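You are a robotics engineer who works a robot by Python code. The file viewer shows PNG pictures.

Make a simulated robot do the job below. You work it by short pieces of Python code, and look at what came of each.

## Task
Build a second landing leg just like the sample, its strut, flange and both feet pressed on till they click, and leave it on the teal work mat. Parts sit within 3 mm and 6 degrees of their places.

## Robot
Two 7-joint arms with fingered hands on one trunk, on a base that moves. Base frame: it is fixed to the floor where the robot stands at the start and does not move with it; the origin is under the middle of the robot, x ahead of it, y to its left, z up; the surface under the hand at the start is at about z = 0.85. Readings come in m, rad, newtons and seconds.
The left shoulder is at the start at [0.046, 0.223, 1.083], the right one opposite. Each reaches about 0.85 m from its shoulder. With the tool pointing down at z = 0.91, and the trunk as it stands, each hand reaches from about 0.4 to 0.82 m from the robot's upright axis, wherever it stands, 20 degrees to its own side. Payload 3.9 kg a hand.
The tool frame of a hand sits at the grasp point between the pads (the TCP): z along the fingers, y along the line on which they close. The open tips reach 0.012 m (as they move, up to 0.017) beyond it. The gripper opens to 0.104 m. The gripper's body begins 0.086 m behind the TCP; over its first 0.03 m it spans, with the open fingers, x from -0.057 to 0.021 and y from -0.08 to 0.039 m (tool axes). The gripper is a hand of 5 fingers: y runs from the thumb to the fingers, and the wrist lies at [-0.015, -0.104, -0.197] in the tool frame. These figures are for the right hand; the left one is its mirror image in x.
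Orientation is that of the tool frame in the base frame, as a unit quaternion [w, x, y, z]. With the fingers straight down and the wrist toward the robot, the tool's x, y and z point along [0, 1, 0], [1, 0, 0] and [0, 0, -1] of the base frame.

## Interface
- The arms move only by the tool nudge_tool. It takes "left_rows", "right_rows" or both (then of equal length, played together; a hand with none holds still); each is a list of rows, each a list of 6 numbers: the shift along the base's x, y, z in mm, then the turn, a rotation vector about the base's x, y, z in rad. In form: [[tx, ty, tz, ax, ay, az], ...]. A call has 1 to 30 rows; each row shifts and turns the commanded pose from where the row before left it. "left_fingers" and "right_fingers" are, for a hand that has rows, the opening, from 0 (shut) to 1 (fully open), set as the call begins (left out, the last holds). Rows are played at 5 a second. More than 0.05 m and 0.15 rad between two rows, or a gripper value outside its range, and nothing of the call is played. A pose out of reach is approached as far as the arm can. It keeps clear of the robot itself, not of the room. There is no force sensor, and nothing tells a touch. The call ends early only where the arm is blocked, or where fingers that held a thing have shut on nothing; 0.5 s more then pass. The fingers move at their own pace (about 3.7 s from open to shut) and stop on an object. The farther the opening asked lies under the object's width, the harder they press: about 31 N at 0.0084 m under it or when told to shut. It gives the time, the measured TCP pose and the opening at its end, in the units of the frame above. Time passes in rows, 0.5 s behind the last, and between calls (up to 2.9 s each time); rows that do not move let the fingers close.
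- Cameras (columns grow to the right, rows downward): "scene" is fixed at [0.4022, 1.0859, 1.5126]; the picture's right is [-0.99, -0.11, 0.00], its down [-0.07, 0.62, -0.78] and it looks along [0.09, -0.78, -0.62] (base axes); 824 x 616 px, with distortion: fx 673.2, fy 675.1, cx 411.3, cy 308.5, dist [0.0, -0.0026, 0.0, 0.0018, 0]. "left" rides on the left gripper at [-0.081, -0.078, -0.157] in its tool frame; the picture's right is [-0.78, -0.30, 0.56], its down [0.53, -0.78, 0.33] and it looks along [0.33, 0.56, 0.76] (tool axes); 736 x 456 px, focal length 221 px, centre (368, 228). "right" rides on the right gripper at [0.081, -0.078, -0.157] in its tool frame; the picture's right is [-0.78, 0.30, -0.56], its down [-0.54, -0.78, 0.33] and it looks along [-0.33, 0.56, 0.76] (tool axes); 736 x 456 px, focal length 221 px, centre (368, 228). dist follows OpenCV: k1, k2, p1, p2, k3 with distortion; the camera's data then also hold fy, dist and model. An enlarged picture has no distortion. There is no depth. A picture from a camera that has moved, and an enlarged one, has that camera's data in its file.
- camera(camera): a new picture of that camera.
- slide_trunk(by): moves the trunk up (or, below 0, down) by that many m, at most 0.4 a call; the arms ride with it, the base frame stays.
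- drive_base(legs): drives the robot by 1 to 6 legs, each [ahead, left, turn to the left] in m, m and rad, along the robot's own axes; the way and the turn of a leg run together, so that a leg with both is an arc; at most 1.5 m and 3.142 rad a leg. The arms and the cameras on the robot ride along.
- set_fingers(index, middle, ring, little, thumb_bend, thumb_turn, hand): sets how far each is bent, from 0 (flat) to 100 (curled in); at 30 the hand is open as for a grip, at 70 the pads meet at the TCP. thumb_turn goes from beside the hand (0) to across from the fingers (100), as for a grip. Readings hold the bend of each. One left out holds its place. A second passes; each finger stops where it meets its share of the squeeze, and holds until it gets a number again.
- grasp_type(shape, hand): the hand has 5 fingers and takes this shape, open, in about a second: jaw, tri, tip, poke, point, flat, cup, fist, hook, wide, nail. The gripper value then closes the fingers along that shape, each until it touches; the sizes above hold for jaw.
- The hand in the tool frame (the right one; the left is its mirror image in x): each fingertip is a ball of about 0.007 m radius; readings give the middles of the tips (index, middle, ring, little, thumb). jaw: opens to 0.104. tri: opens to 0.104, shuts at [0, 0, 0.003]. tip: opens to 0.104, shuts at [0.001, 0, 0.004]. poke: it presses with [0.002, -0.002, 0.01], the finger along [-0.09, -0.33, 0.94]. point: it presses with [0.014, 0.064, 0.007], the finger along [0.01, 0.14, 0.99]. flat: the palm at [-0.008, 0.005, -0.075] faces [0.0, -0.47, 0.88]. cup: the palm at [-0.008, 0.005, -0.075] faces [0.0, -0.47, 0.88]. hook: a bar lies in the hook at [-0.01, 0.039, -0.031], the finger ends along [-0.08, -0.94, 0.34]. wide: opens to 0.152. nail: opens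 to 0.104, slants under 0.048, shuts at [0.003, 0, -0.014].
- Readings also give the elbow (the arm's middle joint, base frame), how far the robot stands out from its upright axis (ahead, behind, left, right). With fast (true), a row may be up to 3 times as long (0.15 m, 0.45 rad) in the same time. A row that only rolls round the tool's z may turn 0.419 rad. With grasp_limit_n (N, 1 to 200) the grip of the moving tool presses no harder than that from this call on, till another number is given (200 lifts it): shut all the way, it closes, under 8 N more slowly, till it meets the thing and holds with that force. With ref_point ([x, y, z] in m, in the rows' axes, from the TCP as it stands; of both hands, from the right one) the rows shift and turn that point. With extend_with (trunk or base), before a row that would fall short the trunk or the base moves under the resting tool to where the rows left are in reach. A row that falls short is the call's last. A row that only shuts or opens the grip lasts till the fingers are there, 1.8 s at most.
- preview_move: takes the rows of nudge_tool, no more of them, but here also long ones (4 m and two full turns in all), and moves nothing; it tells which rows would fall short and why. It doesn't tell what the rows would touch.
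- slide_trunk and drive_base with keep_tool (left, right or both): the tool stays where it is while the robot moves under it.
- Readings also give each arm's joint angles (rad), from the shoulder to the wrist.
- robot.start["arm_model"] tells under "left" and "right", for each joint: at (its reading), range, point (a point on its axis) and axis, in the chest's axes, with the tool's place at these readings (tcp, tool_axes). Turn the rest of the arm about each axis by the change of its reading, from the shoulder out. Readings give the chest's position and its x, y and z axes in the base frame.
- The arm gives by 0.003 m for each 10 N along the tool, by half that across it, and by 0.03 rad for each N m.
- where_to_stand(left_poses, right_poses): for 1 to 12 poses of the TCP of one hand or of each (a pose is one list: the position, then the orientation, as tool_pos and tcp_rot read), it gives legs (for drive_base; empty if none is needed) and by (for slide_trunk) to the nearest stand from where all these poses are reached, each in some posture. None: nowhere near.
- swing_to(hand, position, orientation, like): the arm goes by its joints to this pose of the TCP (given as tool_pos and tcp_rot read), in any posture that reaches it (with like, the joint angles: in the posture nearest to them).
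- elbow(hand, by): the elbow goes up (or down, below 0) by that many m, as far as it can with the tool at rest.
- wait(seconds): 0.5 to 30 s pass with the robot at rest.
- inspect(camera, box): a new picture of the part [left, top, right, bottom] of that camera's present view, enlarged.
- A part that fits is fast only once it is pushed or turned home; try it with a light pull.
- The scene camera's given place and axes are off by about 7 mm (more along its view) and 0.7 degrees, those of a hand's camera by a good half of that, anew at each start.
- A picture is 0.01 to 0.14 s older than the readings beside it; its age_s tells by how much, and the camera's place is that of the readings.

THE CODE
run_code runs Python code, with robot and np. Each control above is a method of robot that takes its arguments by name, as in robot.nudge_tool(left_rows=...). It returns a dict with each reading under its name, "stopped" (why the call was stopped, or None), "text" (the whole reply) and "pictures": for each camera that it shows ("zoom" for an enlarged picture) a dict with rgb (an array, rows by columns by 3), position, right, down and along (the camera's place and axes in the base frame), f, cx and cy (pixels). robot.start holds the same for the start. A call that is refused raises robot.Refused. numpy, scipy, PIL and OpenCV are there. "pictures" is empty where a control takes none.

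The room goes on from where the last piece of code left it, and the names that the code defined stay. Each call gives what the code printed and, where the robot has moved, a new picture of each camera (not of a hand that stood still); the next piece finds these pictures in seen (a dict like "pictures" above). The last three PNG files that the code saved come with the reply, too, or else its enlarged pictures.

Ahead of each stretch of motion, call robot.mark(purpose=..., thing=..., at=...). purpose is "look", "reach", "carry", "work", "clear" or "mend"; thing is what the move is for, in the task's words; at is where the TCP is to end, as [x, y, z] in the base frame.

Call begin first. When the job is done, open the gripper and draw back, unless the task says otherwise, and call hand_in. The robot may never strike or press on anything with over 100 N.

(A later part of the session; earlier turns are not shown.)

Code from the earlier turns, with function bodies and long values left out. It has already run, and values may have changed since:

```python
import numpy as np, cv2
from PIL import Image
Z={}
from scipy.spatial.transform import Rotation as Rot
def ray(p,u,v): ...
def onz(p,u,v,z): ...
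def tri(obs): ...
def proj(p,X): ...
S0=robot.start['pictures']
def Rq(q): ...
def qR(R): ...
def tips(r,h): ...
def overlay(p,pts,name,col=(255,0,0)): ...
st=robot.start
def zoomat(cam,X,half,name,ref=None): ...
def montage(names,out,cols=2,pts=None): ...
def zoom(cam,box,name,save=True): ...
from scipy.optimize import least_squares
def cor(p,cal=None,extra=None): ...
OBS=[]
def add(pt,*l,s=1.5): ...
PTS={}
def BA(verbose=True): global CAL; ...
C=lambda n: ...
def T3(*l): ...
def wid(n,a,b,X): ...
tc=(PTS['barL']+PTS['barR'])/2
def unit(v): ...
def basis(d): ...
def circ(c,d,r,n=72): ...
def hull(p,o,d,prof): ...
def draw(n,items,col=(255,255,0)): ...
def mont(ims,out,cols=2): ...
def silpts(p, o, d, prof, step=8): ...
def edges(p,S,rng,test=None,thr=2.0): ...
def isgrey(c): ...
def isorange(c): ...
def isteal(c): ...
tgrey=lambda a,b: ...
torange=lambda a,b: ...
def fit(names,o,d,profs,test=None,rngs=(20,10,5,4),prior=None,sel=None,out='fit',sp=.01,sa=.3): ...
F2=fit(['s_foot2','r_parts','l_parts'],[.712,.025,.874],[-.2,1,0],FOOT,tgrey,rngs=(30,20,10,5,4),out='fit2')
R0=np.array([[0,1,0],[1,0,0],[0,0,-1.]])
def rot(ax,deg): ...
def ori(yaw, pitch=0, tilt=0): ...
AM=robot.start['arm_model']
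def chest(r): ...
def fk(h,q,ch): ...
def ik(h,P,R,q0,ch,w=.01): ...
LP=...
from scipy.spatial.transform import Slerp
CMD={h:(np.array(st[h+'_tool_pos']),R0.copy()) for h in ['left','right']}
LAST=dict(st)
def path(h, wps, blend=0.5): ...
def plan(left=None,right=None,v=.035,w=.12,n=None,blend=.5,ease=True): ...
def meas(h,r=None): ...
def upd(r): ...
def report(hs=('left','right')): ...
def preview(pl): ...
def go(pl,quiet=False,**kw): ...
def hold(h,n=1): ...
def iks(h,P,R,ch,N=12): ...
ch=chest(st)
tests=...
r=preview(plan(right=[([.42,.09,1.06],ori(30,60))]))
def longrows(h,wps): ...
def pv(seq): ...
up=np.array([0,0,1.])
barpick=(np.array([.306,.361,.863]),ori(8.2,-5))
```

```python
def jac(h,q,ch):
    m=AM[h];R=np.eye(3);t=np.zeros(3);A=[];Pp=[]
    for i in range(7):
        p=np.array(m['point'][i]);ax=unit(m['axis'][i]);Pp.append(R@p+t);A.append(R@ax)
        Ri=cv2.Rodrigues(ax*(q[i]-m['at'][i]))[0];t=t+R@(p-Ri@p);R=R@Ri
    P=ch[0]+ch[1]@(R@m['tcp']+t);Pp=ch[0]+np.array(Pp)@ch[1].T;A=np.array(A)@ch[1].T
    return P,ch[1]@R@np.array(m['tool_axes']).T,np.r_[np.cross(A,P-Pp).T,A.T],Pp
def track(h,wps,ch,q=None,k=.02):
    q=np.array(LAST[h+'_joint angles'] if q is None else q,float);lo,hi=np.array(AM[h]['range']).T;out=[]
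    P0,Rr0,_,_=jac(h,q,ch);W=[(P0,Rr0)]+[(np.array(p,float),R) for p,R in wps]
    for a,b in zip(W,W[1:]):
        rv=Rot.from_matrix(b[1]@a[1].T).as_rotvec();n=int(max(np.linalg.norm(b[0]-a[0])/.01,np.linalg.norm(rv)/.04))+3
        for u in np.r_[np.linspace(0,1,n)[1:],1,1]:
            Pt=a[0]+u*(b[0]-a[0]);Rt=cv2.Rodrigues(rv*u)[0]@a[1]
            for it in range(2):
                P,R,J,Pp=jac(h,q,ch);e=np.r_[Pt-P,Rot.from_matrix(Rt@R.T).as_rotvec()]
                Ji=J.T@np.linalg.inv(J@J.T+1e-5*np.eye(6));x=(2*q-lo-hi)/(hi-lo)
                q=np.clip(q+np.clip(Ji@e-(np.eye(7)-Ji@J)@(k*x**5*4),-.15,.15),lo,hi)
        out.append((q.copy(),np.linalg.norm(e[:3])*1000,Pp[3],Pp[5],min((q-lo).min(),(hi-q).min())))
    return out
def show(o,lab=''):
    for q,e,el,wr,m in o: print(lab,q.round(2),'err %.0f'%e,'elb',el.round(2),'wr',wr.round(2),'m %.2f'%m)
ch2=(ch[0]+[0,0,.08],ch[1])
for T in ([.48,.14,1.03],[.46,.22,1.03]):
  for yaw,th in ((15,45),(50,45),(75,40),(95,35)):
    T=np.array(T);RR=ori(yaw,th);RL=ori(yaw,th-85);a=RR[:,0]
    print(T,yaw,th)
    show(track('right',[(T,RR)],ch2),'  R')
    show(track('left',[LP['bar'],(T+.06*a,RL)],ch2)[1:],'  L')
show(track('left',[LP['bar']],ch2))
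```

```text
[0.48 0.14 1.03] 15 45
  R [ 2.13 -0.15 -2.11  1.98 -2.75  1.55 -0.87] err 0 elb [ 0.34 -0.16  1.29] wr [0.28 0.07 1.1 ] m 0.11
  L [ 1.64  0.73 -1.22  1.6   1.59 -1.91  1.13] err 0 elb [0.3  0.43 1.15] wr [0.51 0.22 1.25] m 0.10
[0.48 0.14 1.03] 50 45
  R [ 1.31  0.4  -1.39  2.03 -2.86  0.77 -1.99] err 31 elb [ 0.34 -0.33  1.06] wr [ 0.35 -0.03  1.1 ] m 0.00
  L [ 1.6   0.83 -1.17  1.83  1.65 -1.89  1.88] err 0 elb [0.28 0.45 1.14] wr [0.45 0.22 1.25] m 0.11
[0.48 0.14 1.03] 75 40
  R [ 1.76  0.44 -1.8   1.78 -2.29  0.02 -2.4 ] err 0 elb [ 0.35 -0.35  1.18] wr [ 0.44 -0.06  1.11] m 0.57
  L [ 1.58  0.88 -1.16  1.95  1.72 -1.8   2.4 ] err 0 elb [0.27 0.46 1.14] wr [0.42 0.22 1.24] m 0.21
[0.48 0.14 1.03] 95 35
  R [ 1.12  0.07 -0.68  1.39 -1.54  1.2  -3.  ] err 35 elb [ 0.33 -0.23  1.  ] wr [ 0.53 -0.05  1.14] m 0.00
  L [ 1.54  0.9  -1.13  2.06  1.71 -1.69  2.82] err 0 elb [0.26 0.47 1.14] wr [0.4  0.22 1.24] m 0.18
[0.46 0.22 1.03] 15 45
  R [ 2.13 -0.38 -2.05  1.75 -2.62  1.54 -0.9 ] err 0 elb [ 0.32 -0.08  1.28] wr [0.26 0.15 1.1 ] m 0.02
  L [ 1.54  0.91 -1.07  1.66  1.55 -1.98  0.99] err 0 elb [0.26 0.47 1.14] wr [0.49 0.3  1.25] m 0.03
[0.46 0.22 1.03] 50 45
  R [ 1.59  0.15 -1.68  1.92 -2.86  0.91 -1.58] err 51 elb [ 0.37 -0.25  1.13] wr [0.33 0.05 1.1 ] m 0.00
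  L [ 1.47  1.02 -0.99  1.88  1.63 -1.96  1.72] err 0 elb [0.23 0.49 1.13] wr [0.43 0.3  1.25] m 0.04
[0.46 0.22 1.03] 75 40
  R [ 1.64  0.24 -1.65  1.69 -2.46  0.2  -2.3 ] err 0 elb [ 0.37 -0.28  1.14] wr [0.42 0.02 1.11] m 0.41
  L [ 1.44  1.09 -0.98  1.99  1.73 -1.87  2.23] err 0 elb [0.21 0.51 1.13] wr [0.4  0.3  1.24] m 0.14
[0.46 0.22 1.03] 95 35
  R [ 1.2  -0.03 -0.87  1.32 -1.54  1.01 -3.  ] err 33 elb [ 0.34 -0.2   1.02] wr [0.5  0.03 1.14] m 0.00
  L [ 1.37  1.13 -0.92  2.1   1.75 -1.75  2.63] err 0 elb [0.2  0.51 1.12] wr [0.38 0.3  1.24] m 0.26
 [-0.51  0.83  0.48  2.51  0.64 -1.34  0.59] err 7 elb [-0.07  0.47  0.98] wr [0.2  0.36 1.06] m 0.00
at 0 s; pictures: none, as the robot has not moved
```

```python
abar=unit(PTS['barL']-PTS['barR']);abar[2]=0
Pb=tc+.065*abar
robot.mark(purpose='reach',thing='crossbar',at=[float(Pb[0]),float(Pb[1]),.864])
r=upd(robot.slide_trunk(by=.1,keep_tool='both'));print(r['text'])
r=upd(robot.grasp_type(shape='tri',hand='left'));print(r['text'])
report()
```

```text
t: 2.6
left_tool_pos: [0.3337, 0.3485, 1.1284]
left_tcp_rot: [0.001, 0.707, 0.707, -0.001]
left_gripper_width: 0.1033
left_shape: jaw
left_bend: [30.0, 30.0, 30.0, 30.0, 30.0, 97.0]
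left_fingertips: [[-0.0054, 0.058, 0.0026], [0.0103, 0.0593, 0.0043], [0.0282, 0.0597, 0.0004], [0.0429, 0.0568, -0.0193], [0.0002, -0.0588, 0.0017]]
left_joint angles: [0.529, 1.447, 0.152, 2.328, 1.484, -1.658, 0.735]
left_elbow: [0.0554, 0.5487, 1.1652]
right_tool_pos: [0.4348, 0.0345, 1.1368]
right_tcp_rot: [0.0, 0.707, 0.707, -0.001]
right_gripper_width: 0.1037
right_shape: jaw
right_bend: [30.0, 30.0, 30.0, 30.0, 30.0, 97.0]
right_fingertips: [[0.0059, 0.0582, 0.0034], [-0.0117, 0.0588, 0.0043], [-0.0277, 0.059, -0.0003], [-0.043, 0.0572, -0.0191], [0.0002, -0.0588, 0.002]]
right_joint angles: [2.04, 0.25, -1.567, 1.812, -1.773, 1.571, -1.58]
right_elbow: [0.3095, -0.2865, 1.3257]
trunk travel left (down, up): [-0.304, 0.088]
robot x, y, heading: [0.0013, 0.0021, 0.0]
stands out: [0.511, 0.366, 0.623, 0.333]
chest position: [-0.0208, 0.0005, 1.1878]
chest axes: [[0.9995, -0.0001, -0.0301], [0.0, 1.0, -0.0019], [0.0301, 0.0019, 0.9995]]
t: 3.5
left_tool_pos: [0.3335, 0.3484, 1.1288]
left_tcp_rot: [0.001, 0.707, 0.707, -0.001]
left_gripper_width: 0.1019
left_shape: tri
left_bend: [31.0, 30.0, 92.0, 92.0, 30.0, 97.0]
left_fingertips: [[-0.0083, 0.0581, 0.0028], [0.0088, 0.0589, 0.0032], [0.0241, -0.007, -0.0516], [0.0368, -0.01, -0.056], [0.0002, -0.0588, 0.0017]]
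left_joint angles: [0.529, 1.449, 0.15, 2.328, 1.485, -1.656, 0.735]
left_elbow: [0.0543, 0.552, 1.1671]
right_tool_pos: [0.4351, 0.0341, 1.1382]
right_tcp_rot: [0.0, 0.707, 0.707, -0.001]
right_gripper_width: 0.1037
right_shape: jaw
right_bend: [30.0, 30.0, 30.0, 30.0, 30.0, 97.0]
right_fingertips: [[0.0059, 0.0582, 0.0034], [-0.0117, 0.0588, 0.0043], [-0.0277, 0.059, -0.0003], [-0.043, 0.0572, -0.0191], [0.0002, -0.0588, 0.002]]
right_joint angles: [2.042, 0.25, -1.567, 1.812, -1.773, 1.573, -1.58]
right_elbow: [0.3082, -0.2875, 1.327]
trunk travel left (down, up): [-0.304, 0.088]
robot x, y, heading: [0.0013, 0.0021, 0.0]
stands out: [0.511, 0.366, 0.623, 0.333]
chest position: [-0.0209, 0.0005, 1.1878]
chest axes: [[0.9995, -0.0001, -0.03], [0.0, 1.0, -0.0019], [0.03, 0.0019, 0.9995]]
t 3.5 stopped None
left [0.3335 0.3484 1.1288] err mm [0.5 0.4 0.5] deg [-0.16  0.    0.  ] w 0.1019 bend [31.0, 30.0, 92.0, 92.0, 30.0, 97.0] q [ 0.53  1.45  0.15  2.33  1.48 -1.66  0.74] elb [0.05 0.55 1.17]
right [0.4351 0.0341 1.1382] err mm [0.1 0.1 0.6] deg [-0.08  0.08  0.  ] w 0.1037 bend [30.0, 30.0, 30.0, 30.0, 30.0, 97.0] q [ 2.04  0.25 -1.57  1.81 -1.77  1.57 -1.58] elb [ 0.31 -0.29  1.33]
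at 3 s; pictures: scene
```

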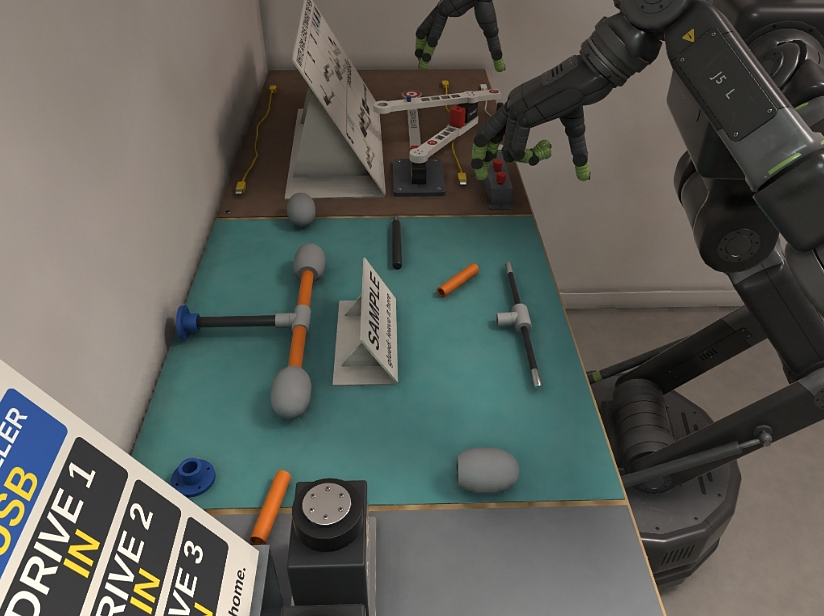

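```python
CMD['left']=(np.array([.3335,.3484,1.1285]),R0.copy());CMD['right']=(np.array([.435,.0342,1.1376]),R0.copy())
yawb=np.degrees(np.arctan2(-abar[0],abar[1]));print(yawb)
pl=plan(left=[([Pb[0],Pb[1],.895],ori(yawb))],v=.025)
r=preview(pl)
if 'every row' in r['text']:
    go(pl,left_fingers=.32);print(LAST['left_fingertips'],LAST['chest position'])
```

```text
8.258004974058174
12 rows: every row is in reach
left fingertips at the last pose, as now bent (base frame): [[0.364, 0.365, 0.893], [0.362, 0.382, 0.892], [0.295, 0.388, 0.947], [0.291, 0.4, 0.952], [0.247, 0.356, 0.894]]
t 7.0 stopped None
left [0.3042 0.3635 0.8957] err mm [-1.6 -2.6  0.7] deg [ 0.16  0.01 -0.07] w 0.0328 bend [57.0, 57.0, 95.0, 96.0, 58.0, 100.0] q [-0.39  0.74  0.43  2.47  0.65 -1.48  0.46] elb [-0.06  0.45  0.96]
[[-0.0088, 0.0243, 0.004], [0.0097, 0.0239, 0.004], [0.025, -0.007, -0.0552], [0.036, -0.008, -0.0619], [0.0, -0.0246, 0.0025]] [-0.0211, 0.0018, 1.1903]
at 7 s; pictures: scene, left
```

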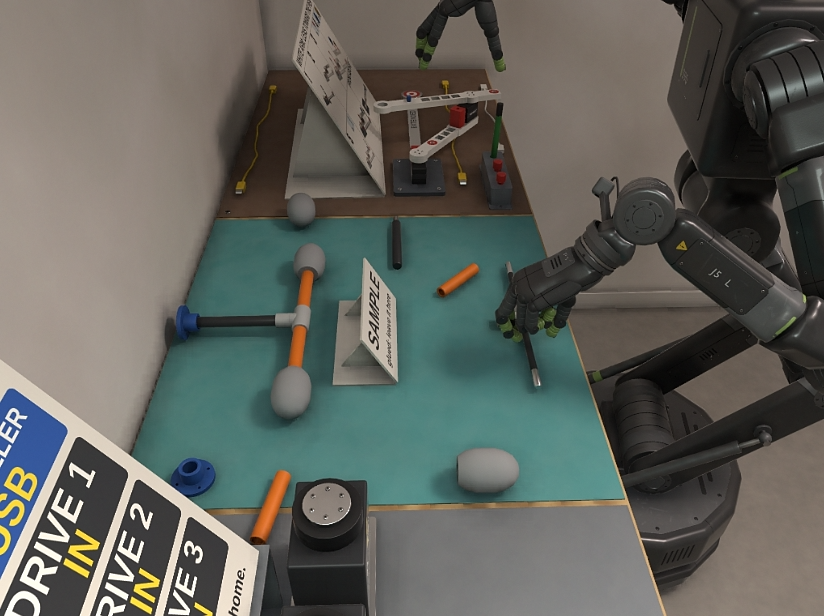

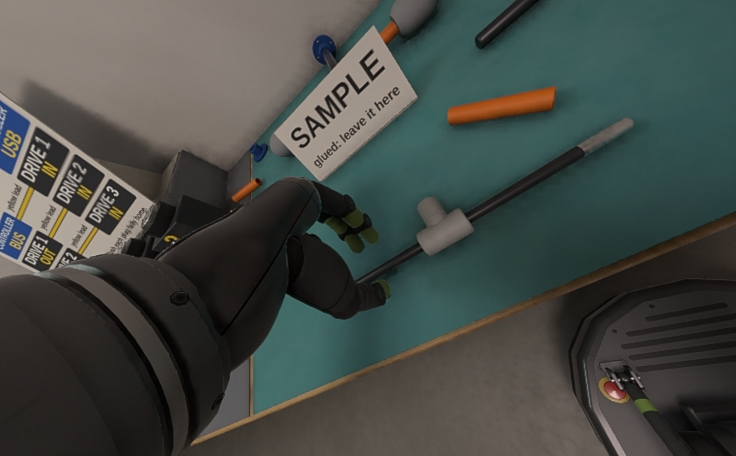

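```python
def camR(p):
    R=np.c_[p['right'],p['down'],p['along']];U,_,Vt=np.linalg.svd(R);return U@Vt
MNT={}
for h in ['left','right']:
    P,R=meas(h,st);MNT[h]=(R.T@(S0[h]['position']-P),R.T@camR(S0[h]));print(MNT[h])
def toolof(p):
    t,Rm=MNT[p['cam']];R=camR(p)@Rm.T;return p['position']-R@t,R
zoom('left',[240,10,440,190],'l2_B',False);zoom('left',[400,60,650,260],'l2_bar',False);zoom('left',[100,130,290,260],'l2_ob',False);zoom('left',[0,90,170,280],'l2_wi',False)
print(toolof(Z['l2_B'])[0],meas('left')[0],CMD['left'][0])
for n in ['l2_B','l2_bar','l2_ob']: Image.fromarray(Z[n]['rgb']).save(n+'.png')
for k in ['sgTL','sgTR','sgBL','sgBR']: print(k,proj(C('l2_B'),PTS[k]))
for k in ['barR','slA']: print(k,proj(C('l2_bar'),PTS[k]))
```

```text
(array([-0.0815, -0.0779, -0.1571]), array([[-0.7752,  0.5352,  0.3354],
       [-0.2963, -0.7771,  0.5552],
       [ 0.5579,  0.331 ,  0.7611]]))
(array([ 0.0825, -0.0781, -0.158 ]), array([[-0.7746, -0.5369, -0.3341],
       [ 0.2978, -0.7757,  0.5564],
       [-0.5579,  0.3315,  0.7608]]))
[0.3031 0.364  0.8952] [0.3042 0.3635 0.8957] [0.3058 0.3661 0.895 ]
sgTL [[202.5858 312.4928]]
sgTR [[454.385   39.2404]]
sgBL [[317.8338 433.938 ]]
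sgBR [[565.4979 217.9109]]
barR [[608.0501 144.392 ]]
slA [[198.8355 128.6272]]
at 7 s; pictures: l2_B.png, l2_bar.png, l2_ob.png
```

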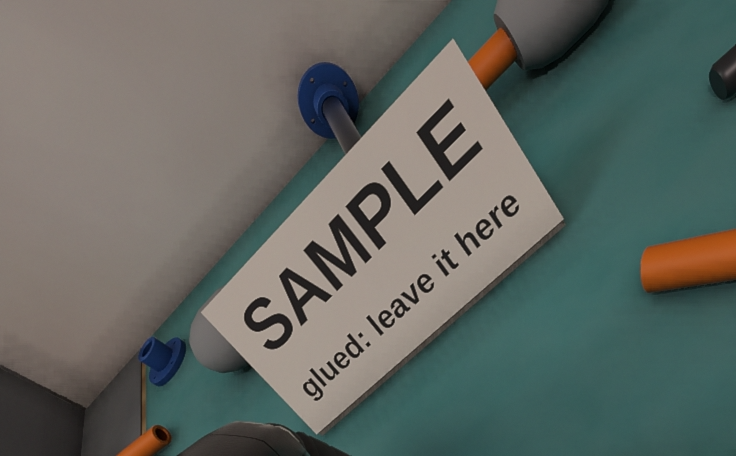

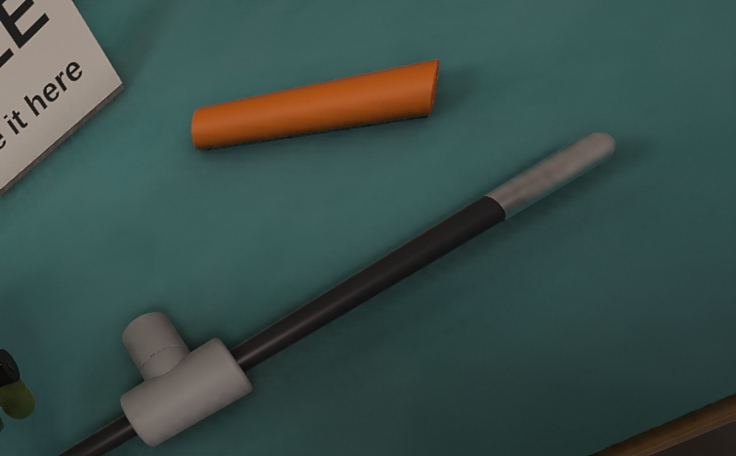

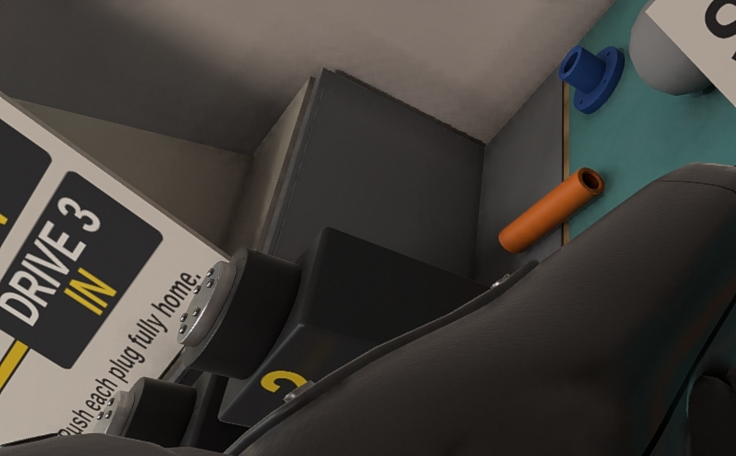

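```python
add('sgTL',('l2_B',202,312));add('sgTR',('l2_B',454,39));add('sgBL',('l2_B',317,434));add('sgBR',('l2_B',563,218));add('slA',('l2_bar',197,129),s=2.5);add('barR',('l2_bar',607,144),s=3)
add('flh',('s_flange',353,240),('l2_ob',571,64));add('sl2a',('s_fl',440,241),('l2_ob',591,180),s=2)
add('mscr',('s_fl',585,284),('l2_ob',213,297),s=30)
OBS.pop();OBS.pop()
BA()
print('motor corner',T3(('s_obst',582,345),('l2_ob',327,228)),'disc',T3(('s_obst',641,387),('l2_ob',201,304)),'stand',T3(('s_obst',528,468),('l2_ob',255,280)))
print('near corner',T3(('s_obst',720,342),('l2_ob',219,418)))
BAR=[(-.14,.0038),(-.139,.0049),(.139,.0049),(.14,.0038)];TEE=[(-.022,.0105),(-.0205,.012),(.0205,.012),(.022,.0105)]
tc=(PTS['barL']+PTS['barR'])/2
zoom('left',[330,180,490,310],'l2_g',False)
im=draw('l2_g',[(tc,abar,BAR),(tc,abar,TEE)])
for u,v in proj(C('l2_g'),tips(LAST,'left')): cv2.drawMarker(im,(int(u),int(v)),(255,0,0),cv2.MARKER_CROSS,9,1)
mont([im],'m')
```

```text
scene [  3.8   1.4   9.7 -17.4   5.8  -8.5] sd [2.8 2.6 3.9 3.1 3.1 3. ]
left [ 0.7  6.  -1.4  2.3 -4.9 -1.2] sd [1.  1.  1.1 3.3 3.2 2.6]
right [-1.1  1.2  7.6 -4.5 -4.7 -1.4] sd [1.1 1.2 1.2 4.2 3.5 2.6]
rms 0.3151318799932648 []
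barL [0.2951 0.4405 0.8623]
barR [0.3352 0.1632 0.8619]
flh [0.6994 0.6272 0.8729]
scr1 [ 0.5424 -0.0612  0.86  ]
scr2 [ 0.4671 -0.0718  0.8604]
scr3 [ 0.3477 -0.0293  0.8547]
scr4 [ 0.5589 -0.1748  0.8606]
screwW [0.8497 0.0473 0.8506]
sgBL [0.4812 0.4473 0.8554]
sgBR [0.5073 0.2693 0.8557]
sgTL [0.5259 0.4539 0.9328]
sgTR [0.552  0.2761 0.9328]
sgbase [0.5939 0.2822 0.8527]
signc [ 0.757  -0.0108  0.8516]
sl2a [0.5942 0.6154 0.8583]
slA [0.4389 0.2504 0.859 ]
strutend [0.5154 0.1871 0.8569]
motor corner (array([0.5497, 0.6911, 0.9545]), [0.9, 0.9]) disc (array([0.5093, 0.7306, 0.983 ]), [0.8, 0.8]) stand (array([0.5553, 0.7651, 0.9611]), [1.7, 1.7])
near corner (array([0.4607, 0.7063, 0.9733]), [20.1, 20.1])
at 7 s; pictures: m.png
```

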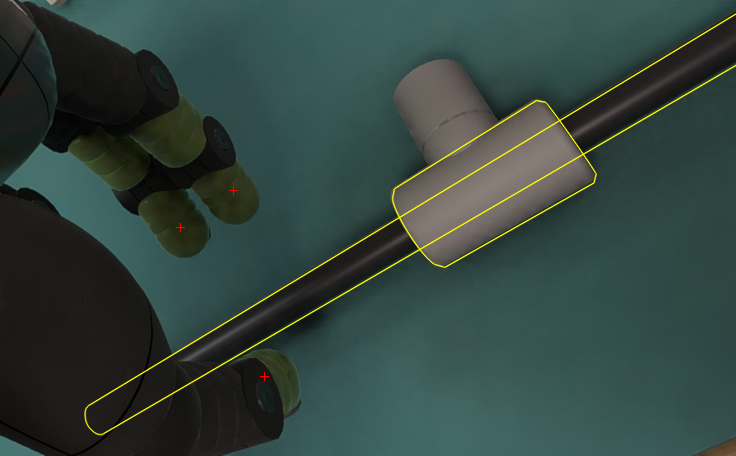

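```python
CMD['left']=(np.array([.3037,.3638,.8955]),CMD['left'][1])
Pb=tc+.065*abar
pl=plan(left=[([Pb[0],Pb[1],.8642],ori(yawb))],v=.012)
r=preview(pl)
if 'every row' in r['text']:
    go(pl)
    go(hold('left',1),left_fingers=0);print(LAST['left_fingertips'])
```

```text
5 rows: every row is in reach
left fingertips at the last pose, as now bent (base frame): [[0.333, 0.361, 0.861], [0.33, 0.379, 0.861], [0.297, 0.39, 0.92], [0.294, 0.401, 0.927], [0.283, 0.363, 0.862]]
t 8.4 stopped None
left [0.3066 0.3677 0.8648] err mm [0.8 1.5 0.6] deg [ 0.16  0.01 -0.07] w 0.0328 bend [57.0, 57.0, 95.0, 96.0, 58.0, 100.0] q [-0.42  0.7   0.38  2.41  0.57 -1.38  0.43] elb [-0.07  0.44  0.96]
t 10.4 stopped None
left [0.3065 0.3676 0.865 ] err mm [0.7 1.4 0.8] deg [ 0.16  0.01 -0.07] w 0.0033 bend [69.0, 70.0, 99.0, 100.0, 68.0, 100.0] q [-0.42  0.7   0.38  2.41  0.57 -1.38  0.43] elb [-0.07  0.44  0.96]
[[-0.0068, 0.0083, 0.0038], [0.0081, 0.0084, 0.0026], [0.0254, -0.0072, -0.0606], [0.0353, -0.0069, -0.0682], [0.0, -0.0092, 0.0025]]
at 10 s; pictures: scene, left
```

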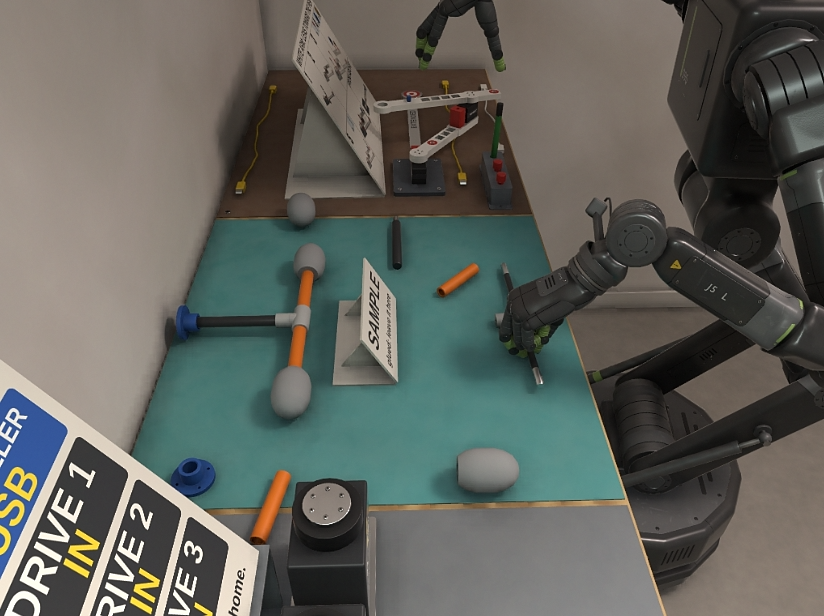

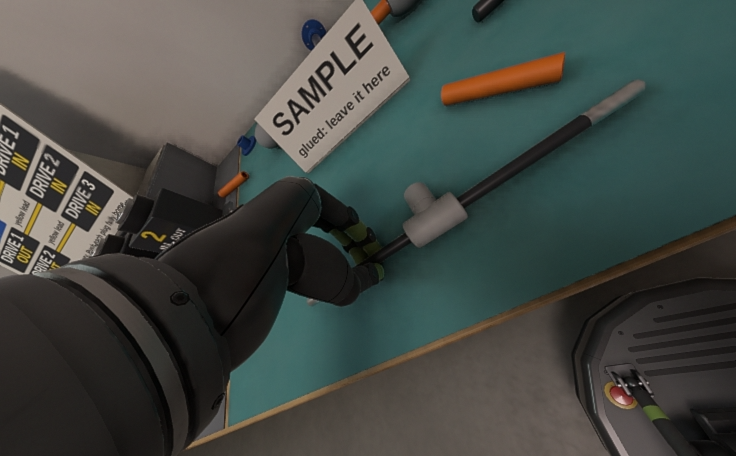

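```python
def curcam(cam):
    if cam=='scene': return cor(S0['scene'])
    P,R=meas(cam);t,Rm=MNT[cam];q=dict(S0[cam]);q['position']=P+R@t;q['right'],q['down'],q['along']=(R@Rm).T;return cor(q)
def look(cam,pts,name,margin=.015):
    p=curcam(cam);pts=np.atleast_2d(pts);X=np.concatenate([pts+margin*np.array(o) for o in np.r_[np.eye(3),-np.eye(3)]])
    X=X[(X-p['position'])@p['along']>.02]
    U=proj(p,X);W,H=(824,616) if cam=='scene' else (736,456)
    lo=np.clip(U.min(0),0,[W-20,H-20]);hi=np.clip(U.max(0),20,[W,H])
    return zoom(cam,[int(lo[0]),int(lo[1]),int(np.ceil(hi[0])),int(np.ceil(hi[1]))],name,False)
P,R=meas('left')
look('left',P,'l3_g',.03);look('scene',P,'s3_g',.04);look('left',[tc-.14*abar,tc+.14*abar],'l3_b');look('scene',[tc-.14*abar,tc+.14*abar],'s3_b')
mont([Z[n]['rgb'] for n in ['l3_g','s3_g']]+[draw(n,[(tc,abar,BAR),(tc,abar,TEE)]) for n in ['l3_b','s3_b']],'m')
```

```text
at 10 s; pictures: m.png
```

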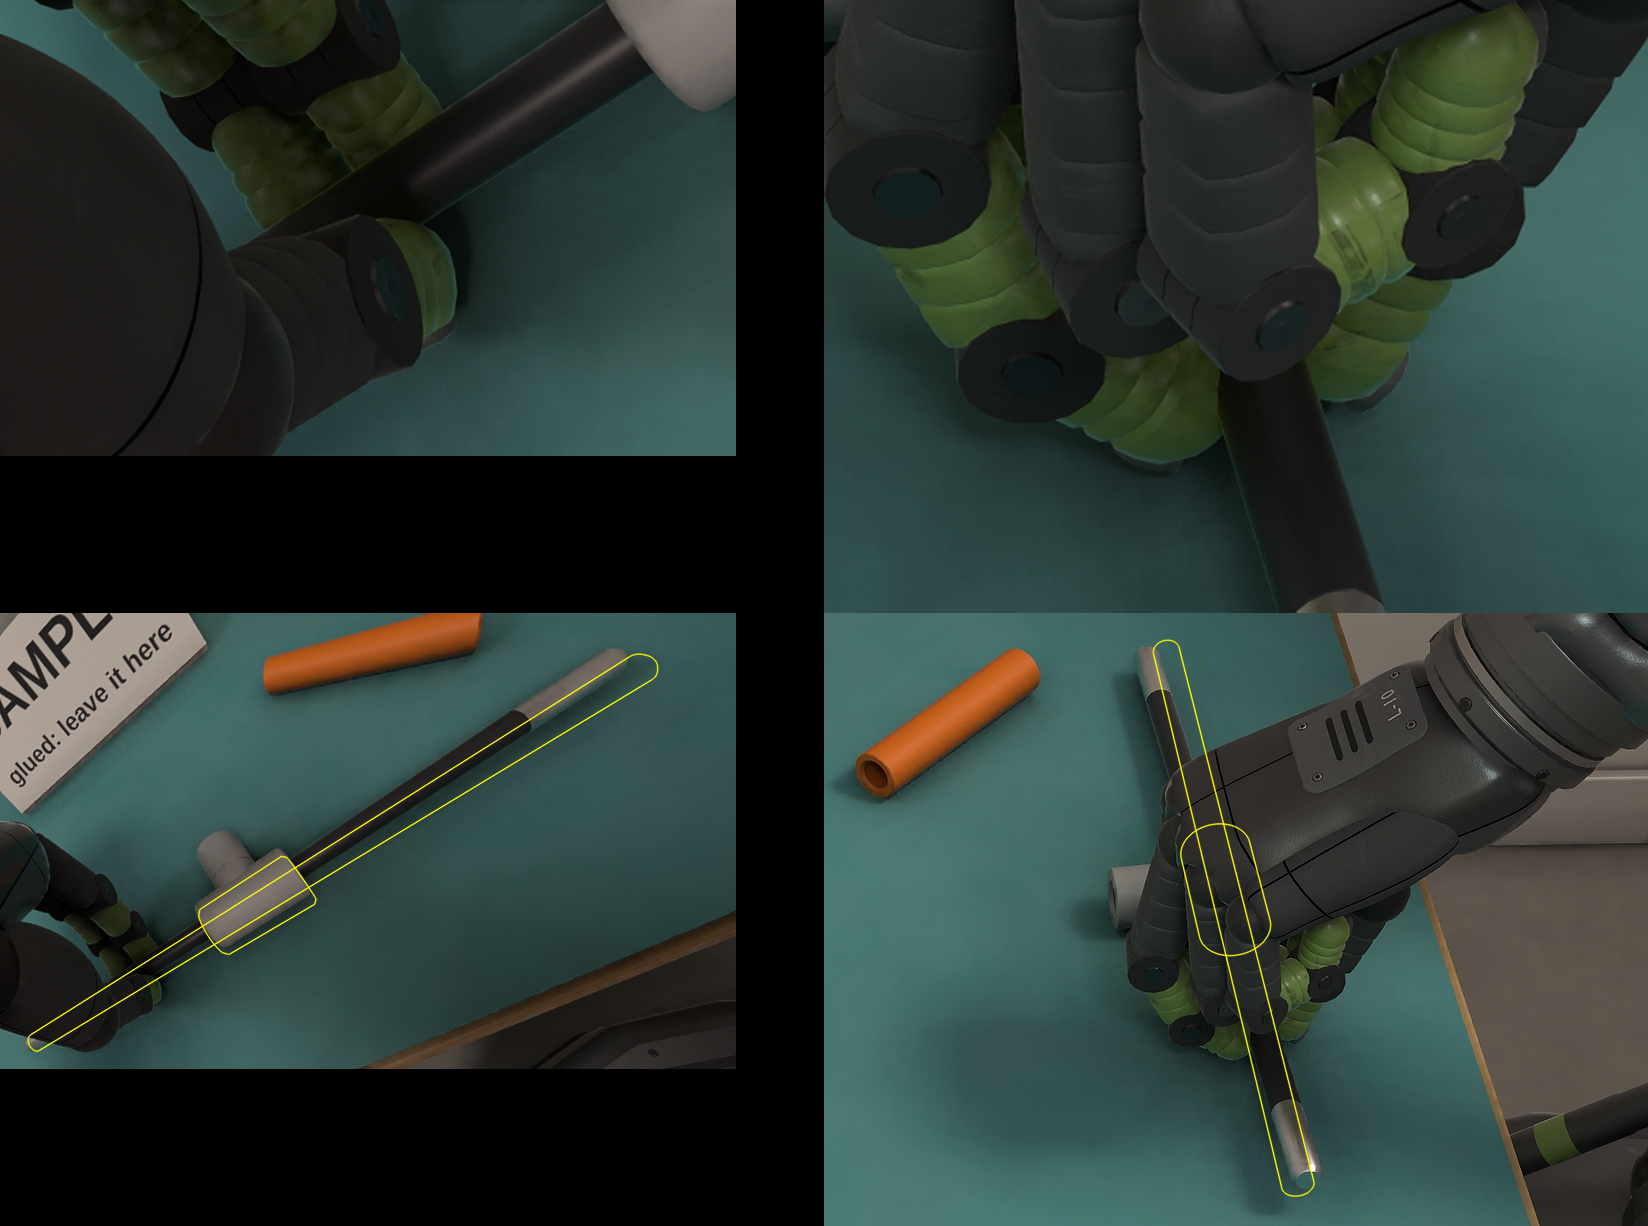

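```python
P0=CMD['left'][0];f2p=(F2[0]+.032*F2[1]+[0,0,.006],ori(15.6,0,-18))
for T in ([.48,-.07,1.07],[.50,-.05,1.05],[.45,-.04,1.07]):
  for yaw,th in ((0,45),(15,45),(15,40),(30,40)):
    T=np.array(T);RR=ori(yaw,th);RL=ori(yaw,th-85);a=RR[:,0]
    seq=[((P0+.08*up,CMD['left'][1]),None),((T+.065*a,RL),(T-.05*RR[:,2],RR)),(None,(T,RR)),((T+.1*a-.05*RL[:,2],RL),None),
      (([.423,.228,.98],ori(-35)),None),(LP['sl1'],None),((T+.22*a,ori(yaw,-10)),None),((T+.08*a,ori(yaw,-10)),None),((T+.12*a+.06*up,ori(yaw,-10)),None),
      ((f2p[0]+[-.05,.05,.15],f2p[1]),None),(f2p,None),((f2p[0]+[-.05,.05,.15],f2p[1]),None),((T+.2*a,ori(yaw,0,-18)),None),((T+.135*a,ori(yaw,0,-18)),None)]
    print(T,yaw,th,pv(seq))
    show(track('right',[(T,RR)],chest(LAST)),'  R')
```

```text
[ 0.48 -0.07  1.07] 0 45 every row is in reach
  R [ 2.05  0.37 -2.23  2.32 -2.86  1.67 -0.91] err 6 elb [ 0.3  -0.33  1.31] wr [ 0.27 -0.09  1.14] m 0.00
[ 0.48 -0.07  1.07] 15 45 right hand would fall short: row 2, 3, 4, 5, 6, 7, 8, 9, 10, 11, 12, 13, 14 (row 2: joint 4, 5 at its end (1 is at the shoulder); short by 0.013 m and 0.087 rad; another posture of the arm reaches the last pose)
  R [ 1.84  0.71 -2.04  2.39 -2.86  1.36 -1.25] err 65 elb [ 0.27 -0.42  1.24] wr [ 0.27 -0.14  1.14] m 0.00
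[ 0.48 -0.07  1.07] 15 40 right hand would fall short: row 3, 4, 5, 6, 7, 8, 9, 10, 11, 12, 13, 14 (row 3: joint 5 at its end (1 is at the shoulder); short by 0.047 m and 0.017 rad; another posture of the arm reaches the last pose)
  R [ 1.8   0.74 -1.93  2.36 -2.86  1.29 -1.36] err 34 elb [ 0.27 -0.43  1.24] wr [ 0.28 -0.14  1.15] m 0.00
[ 0.48 -0.07  1.07] 30 40 every row is in reach
  R [ 1.46  0.95 -1.55  2.3  -2.86  0.85 -1.76] err 19 elb [ 0.22 -0.48  1.16] wr [ 0.31 -0.19  1.15] m 0.00
[ 0.5  -0.05  1.05] 0 45 every row is in reach
  R [ 2.01  0.28 -2.26  2.21 -2.86  1.64 -0.87] err 6 elb [ 0.32 -0.3   1.3 ] wr [ 0.29 -0.07  1.12] m 0.00
[ 0.5  -0.05  1.05] 15 45 right hand would fall short: row 2, 3, 4, 5, 6, 7, 8, 9, 10, 11, 12, 13, 14 (row 2: joint 5 at its end (1 is at the shoulder); short by 0.014 m and 0.105 rad; another posture of the arm reaches the last pose)
  R [ 1.88  0.58 -2.14  2.29 -2.86  1.36 -1.12] err 69 elb [ 0.29 -0.39  1.25] wr [ 0.29 -0.12  1.12] m 0.00
[ 0.5  -0.05  1.05] 15 40 right hand would fall short: row 2, 3, 4, 5, 6, 7, 8, 9, 10, 11, 12, 13, 14 (row 2: joint 5 at its end (1 is at the shoulder); short by 0.005 m and 0.035 rad; another posture of the arm reaches the last pose)
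  R [ 1.8   0.63 -2.    2.26 -2.86  1.28 -1.28] err 41 elb [ 0.29 -0.4   1.24] wr [ 0.3  -0.12  1.14] m 0.00
[ 0.5  -0.05  1.05] 30 40 every row is in reach
  R [ 1.39  0.86 -1.53  2.21 -2.86  0.86 -1.76] err 29 elb [ 0.24 -0.46  1.15] wr [ 0.33 -0.17  1.14] m 0.00
[ 0.45 -0.04  1.07] 0 45 every row is in reach
  R [ 2.1   0.19 -2.23  2.35 -2.74  1.77 -0.78] err 0 elb [ 0.31 -0.27  1.33] wr [ 0.24 -0.06  1.14] m 0.12
[ 0.45 -0.04  1.07] 15 45 right hand would fall short: row 2, 3, 4, 5, 6, 7, 8, 9, 10, 11, 12, 13, 14 (row 2: joint 4 at its end (1 is at the shoulder); short by 0.011 m and 0.087 rad; another posture of the arm reaches the last pose)
  R [ 2.    0.49 -2.2   2.44 -2.86  1.52 -1.03] err 52 elb [ 0.3  -0.37  1.29] wr [ 0.24 -0.11  1.14] m 0.00
[ 0.45 -0.04  1.07] 15 40 right hand would fall short: row 2, 3, 4, 5, 6, 7, 8, 9, 10, 11, 12, 13, 14 (row 2: joint 4 at its end (1 is at the shoulder); short by 0.003 m and 0.017 rad; another posture of the arm reaches the last pose)
  R [ 1.92  0.57 -2.04  2.41 -2.86  1.44 -1.2 ] err 26 elb [ 0.29 -0.39  1.27] wr [ 0.25 -0.11  1.15] m 0.00
[ 0.45 -0.04  1.07] 30 40 left hand would fall short: row 13 (row 13: joint 4 at its end (1 is at the shoulder); short by 0.006 m and 0.0 rad; another posture of the arm reaches the last pose)
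  R [ 1.53  0.86 -1.64  2.39 -2.86  1.02 -1.65] err 31 elb [ 0.25 -0.46  1.18] wr [ 0.28 -0.16  1.16] m 0.00
at 10 s; pictures: scene
```

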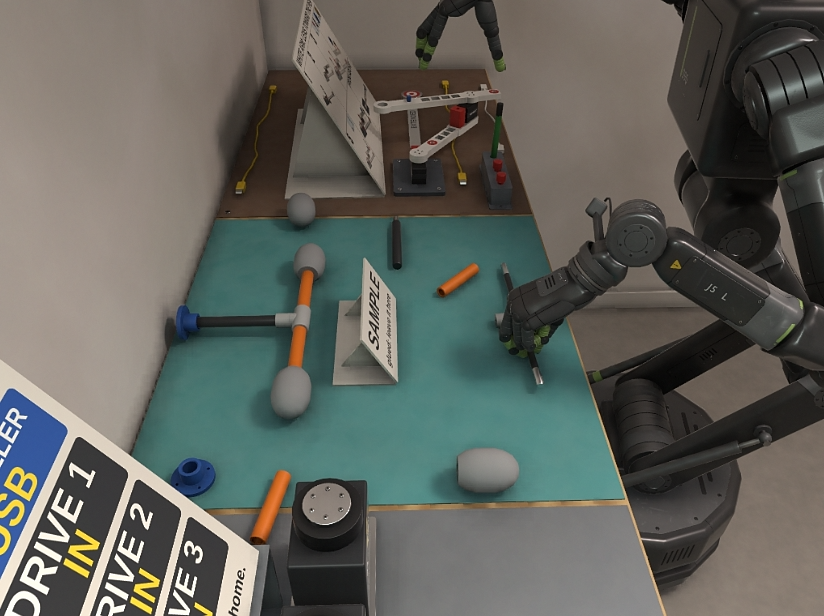

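```python
T1=np.array([.45,-.08,1.07]);RR1=ori(-3,42);RL1=ori(-3,-46);a1=RR1[:,0]
print(pv([((P0+.08*up,CMD['left'][1]),None),((T1+.066*a1,RL1),(T1-.05*RR1[:,2],RR1)),(None,(T1,RR1))]))
show(track('right',[(T1-.05*RR1[:,2],RR1),(T1,RR1)],chest(LAST)),'R');show(track('left',[(P0+.08*up,CMD['left'][1]),(T1+.066*a1,RL1)],chest(LAST)),'L')
robot.mark(purpose='carry',thing='crossbar',at=(T1+.066*a1).tolist())
go(plan(left=[(P0+[.01,0,.04],CMD['left'][1])],v=.012))
print(LAST['left_fingertips'])
P,R=meas('left');c=P-.066*R[:,0]
look('left',[c-.14*abar,c+.14*abar],'l4_b');look('scene',[c-.14*abar,c+.14*abar],'s4_b')
mont([draw(n,[(c,abar,BAR),(c,abar,TEE)]) for n in ['l4_b','s4_b']],'m')
```

```text
every row is in reach
R [ 2.22  0.33 -2.13  2.51 -2.58  1.8  -0.83] err 0 elb [ 0.28 -0.32  1.36] wr [ 0.21 -0.08  1.18] m 0.00
R [ 2.16  0.29 -2.28  2.4  -2.71  1.72 -0.77] err 0 elb [ 0.29 -0.3   1.35] wr [ 0.24 -0.08  1.15] m 0.11
L [-0.36  0.89  0.53  2.5   0.82 -1.55  0.57] err 0 elb [-0.04  0.48  1.  ] wr [0.2  0.37 1.14] m 0.01
L [ 1.76  0.1  -1.53  1.08  1.82 -1.78  0.96] err 0 elb [0.34 0.24 1.24] wr [ 0.52 -0.    1.28] m 0.22
t 11.9 stopped None
left [0.3177 0.3667 0.9039] err mm [ 1.9  0.5 -0.3] deg [-0.16 -0.01  0.02] w 0.0028 bend [69.0, 70.0, 100.0, 100.0, 68.0, 100.0] q [-0.32  0.77  0.4   2.44  0.68 -1.5   0.48] elb [-0.04  0.45  0.97]
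[[-0.0082, 0.008, 0.0032], [0.0081, 0.0084, 0.0026], [0.0258, -0.0039, -0.0661], [0.0371, -0.0054, -0.0699], [0.0, -0.01, 0.0024]]
at 12 s; pictures: scene, left, m.png
```

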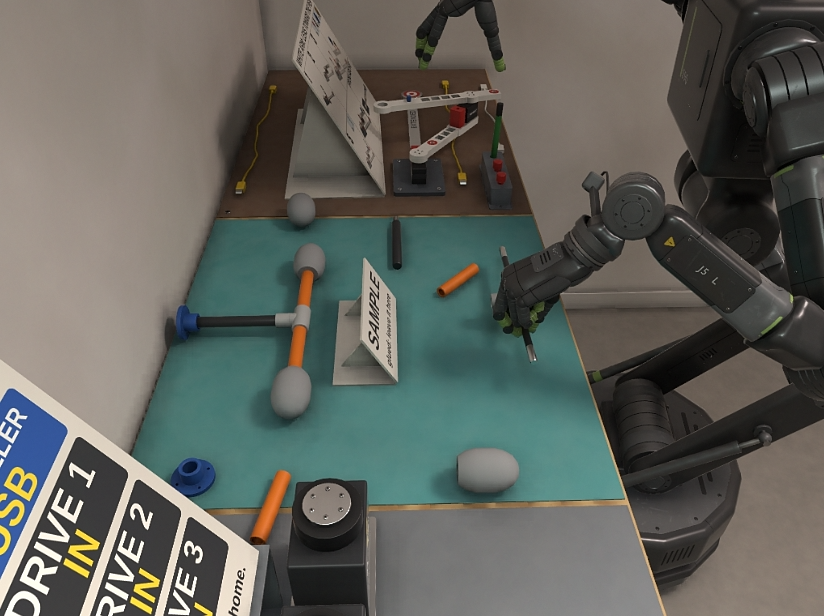

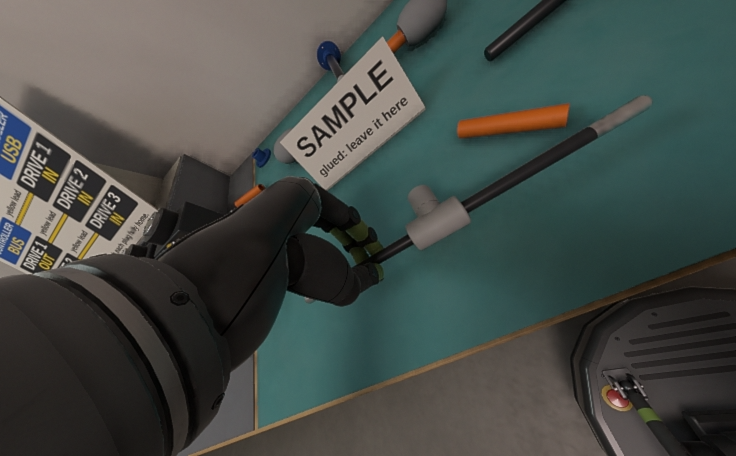

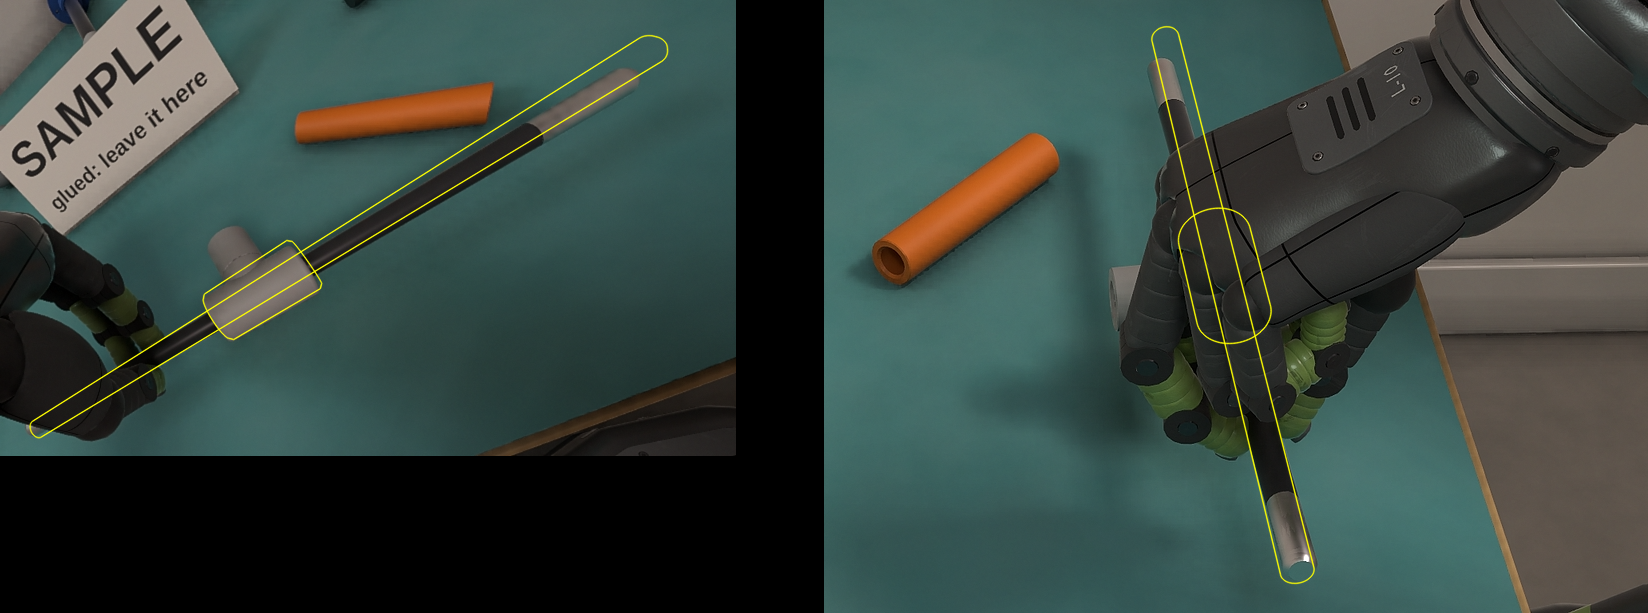

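```python
tnt=lambda a,b:isteal(b) and not isteal(a)
o,d=fit(['l4_b','s4_b'],c-[0,0,.003],abar+[-.025,0,.07],[BAR,TEE],tnt,rngs=(10,5,4),out=None)
P,R=meas('left');print('in hand',R.T@(o-P),R.T@d);barL=(R.T@(o-P),R.T@d)
upd(robot.grasp_type(shape='tri',hand='right'))
T1=np.array([.465,-.08,1.07])
pl=plan(left=[([.43,.30,1.05],ori(4,-22)),(T1+.066*a1,RL1)],right=[(T1-.045*RR1[:,2]+[.005,.015,.01],ori(-3,34)),(T1-.04*RR1[:,2],RR1)],v=.03,w=.09)
r=preview(pl)
if 'every row' in r['text']: go(pl,right_fingers=.5)
```

```text
fit [0.3276 0.3031 0.9004] [-0.1479  0.9873  0.058 ] n [137, 63] med 0.44
in hand [-0.0644  0.0006  0.0037] [ 0.9981 -0.0042 -0.0609]
19 rows: every row is in reach
left fingertips at the last pose, as now bent (base frame): [[0.472, -0.022, 1.062], [0.473, -0.006, 1.062], [0.516, 0.009, 1.119], [0.518, 0.021, 1.122], [0.461, -0.013, 1.076]]
right fingertips at the last pose, as now bent (base frame): [[0.483, -0.073, 1.138], [0.484, -0.091, 1.138], [0.396, -0.102, 1.136], [0.391, -0.113, 1.137], [0.395, -0.077, 1.06]]
t 17.9 stopped None
left [ 0.4704 -0.0155  1.066 ] err mm [ 1.9 -1.4 -4. ] deg [-0.13 -0.23 -0.2 ] w 0.0034 bend [69.0, 70.0, 100.0, 100.0, 67.0, 100.0] q [ 1.72  0.07 -1.46  0.99  1.73 -1.83  0.9 ] elb [0.34 0.22 1.23]
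right [ 0.4391 -0.0813  1.1008] err mm [ 0.8 -2.7  1.1] deg [-0.12  0.42  0.17] w 0.0519 bend [50.0, 50.0, 95.0, 96.0, 50.0, 100.0] q [ 2.13  0.4  -2.09  2.46 -2.67  1.78 -0.95] elb [ 0.29 -0.34  1.34]
at 18 s; pictures: scene, right, left
```

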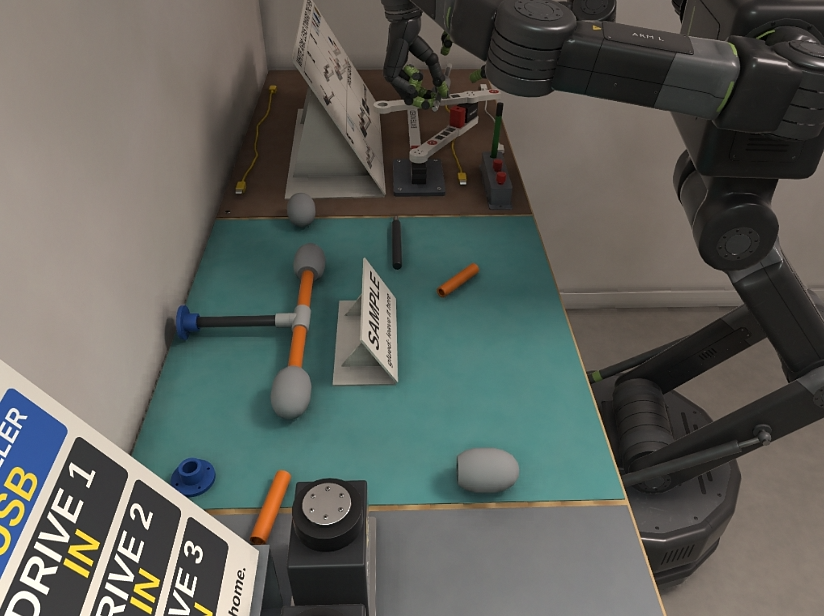

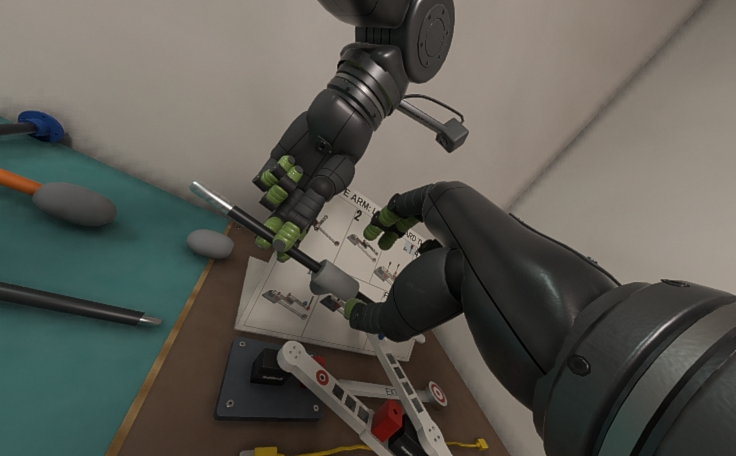

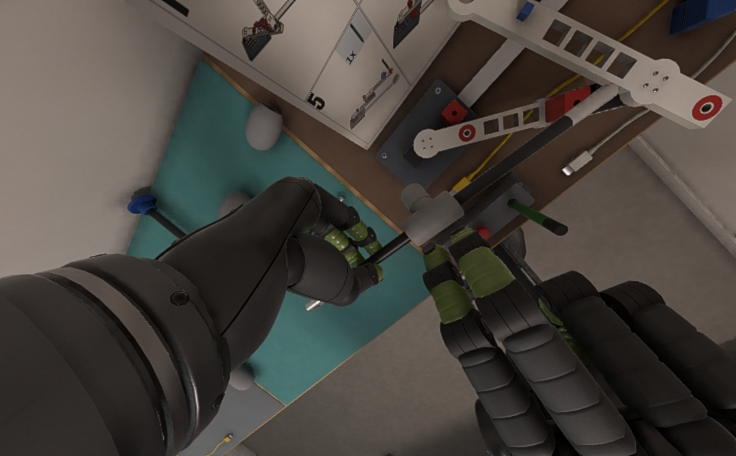

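```python
P,R=meas('left');c=P+R@barL[0];d=R@barL[1]
look('left',[c-.14*d,c+.14*d],'l5_b');look('right',[c-.14*d,c+.14*d],'r5_b');look('left',c,'l5_t',.05);look('right',c,'r5_t',.05)
mont([draw(n,[(c,d,BAR),(c,d,TEE)]) for n in ['l5_b','r5_b','l5_t','r5_t']],'m')
def calshots(cam,keys,tag,half=14):
    ims=[]
    for k in keys:
        u,v=proj(curcam(cam),PTS[k])[0];n='%s_%s'%(tag,k)
        zoom(cam,[int(max(0,u-30)),int(max(0,v-20)),int(min(736,u+30)),int(min(456,v+20))],n,False)
        u,v=proj(C(n),PTS[k])[0];x0,y0=int(round(u))-50,int(round(v))-50;Z[n]['o']=(x0,y0)
        im=np.pad(Z[n]['rgb'],((100,100),(100,100),(0,0)))[y0+100:y0+200,x0+100:x0+200]
        im=cv2.resize(im,None,fx=3,fy=3,interpolation=cv2.INTER_CUBIC);im=np.clip(im*1.4,0,255).astype(np.uint8)
        cv2.putText(im,n,(3,14),0,.5,(255,255,0));ims.append(im)
    return ims
ims=calshots('right',['scr1','scr2','scr4','signc'],'r5')+calshots('left',['scr1','scr4','screwW'],'l5')
mont(ims,'m2',4)
for n in ['l5_b','l5_t','r5_b','r5_t']: print(n,toolof(Z[n])[0])
```

```text
l5_b [ 0.47   -0.0149  1.0667]
l5_t [ 0.47   -0.0149  1.0667]
r5_b [ 0.4395 -0.0819  1.0996]
r5_t [ 0.4395 -0.0819  1.0996]
at 18 s; pictures: m.png, m2.png
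```

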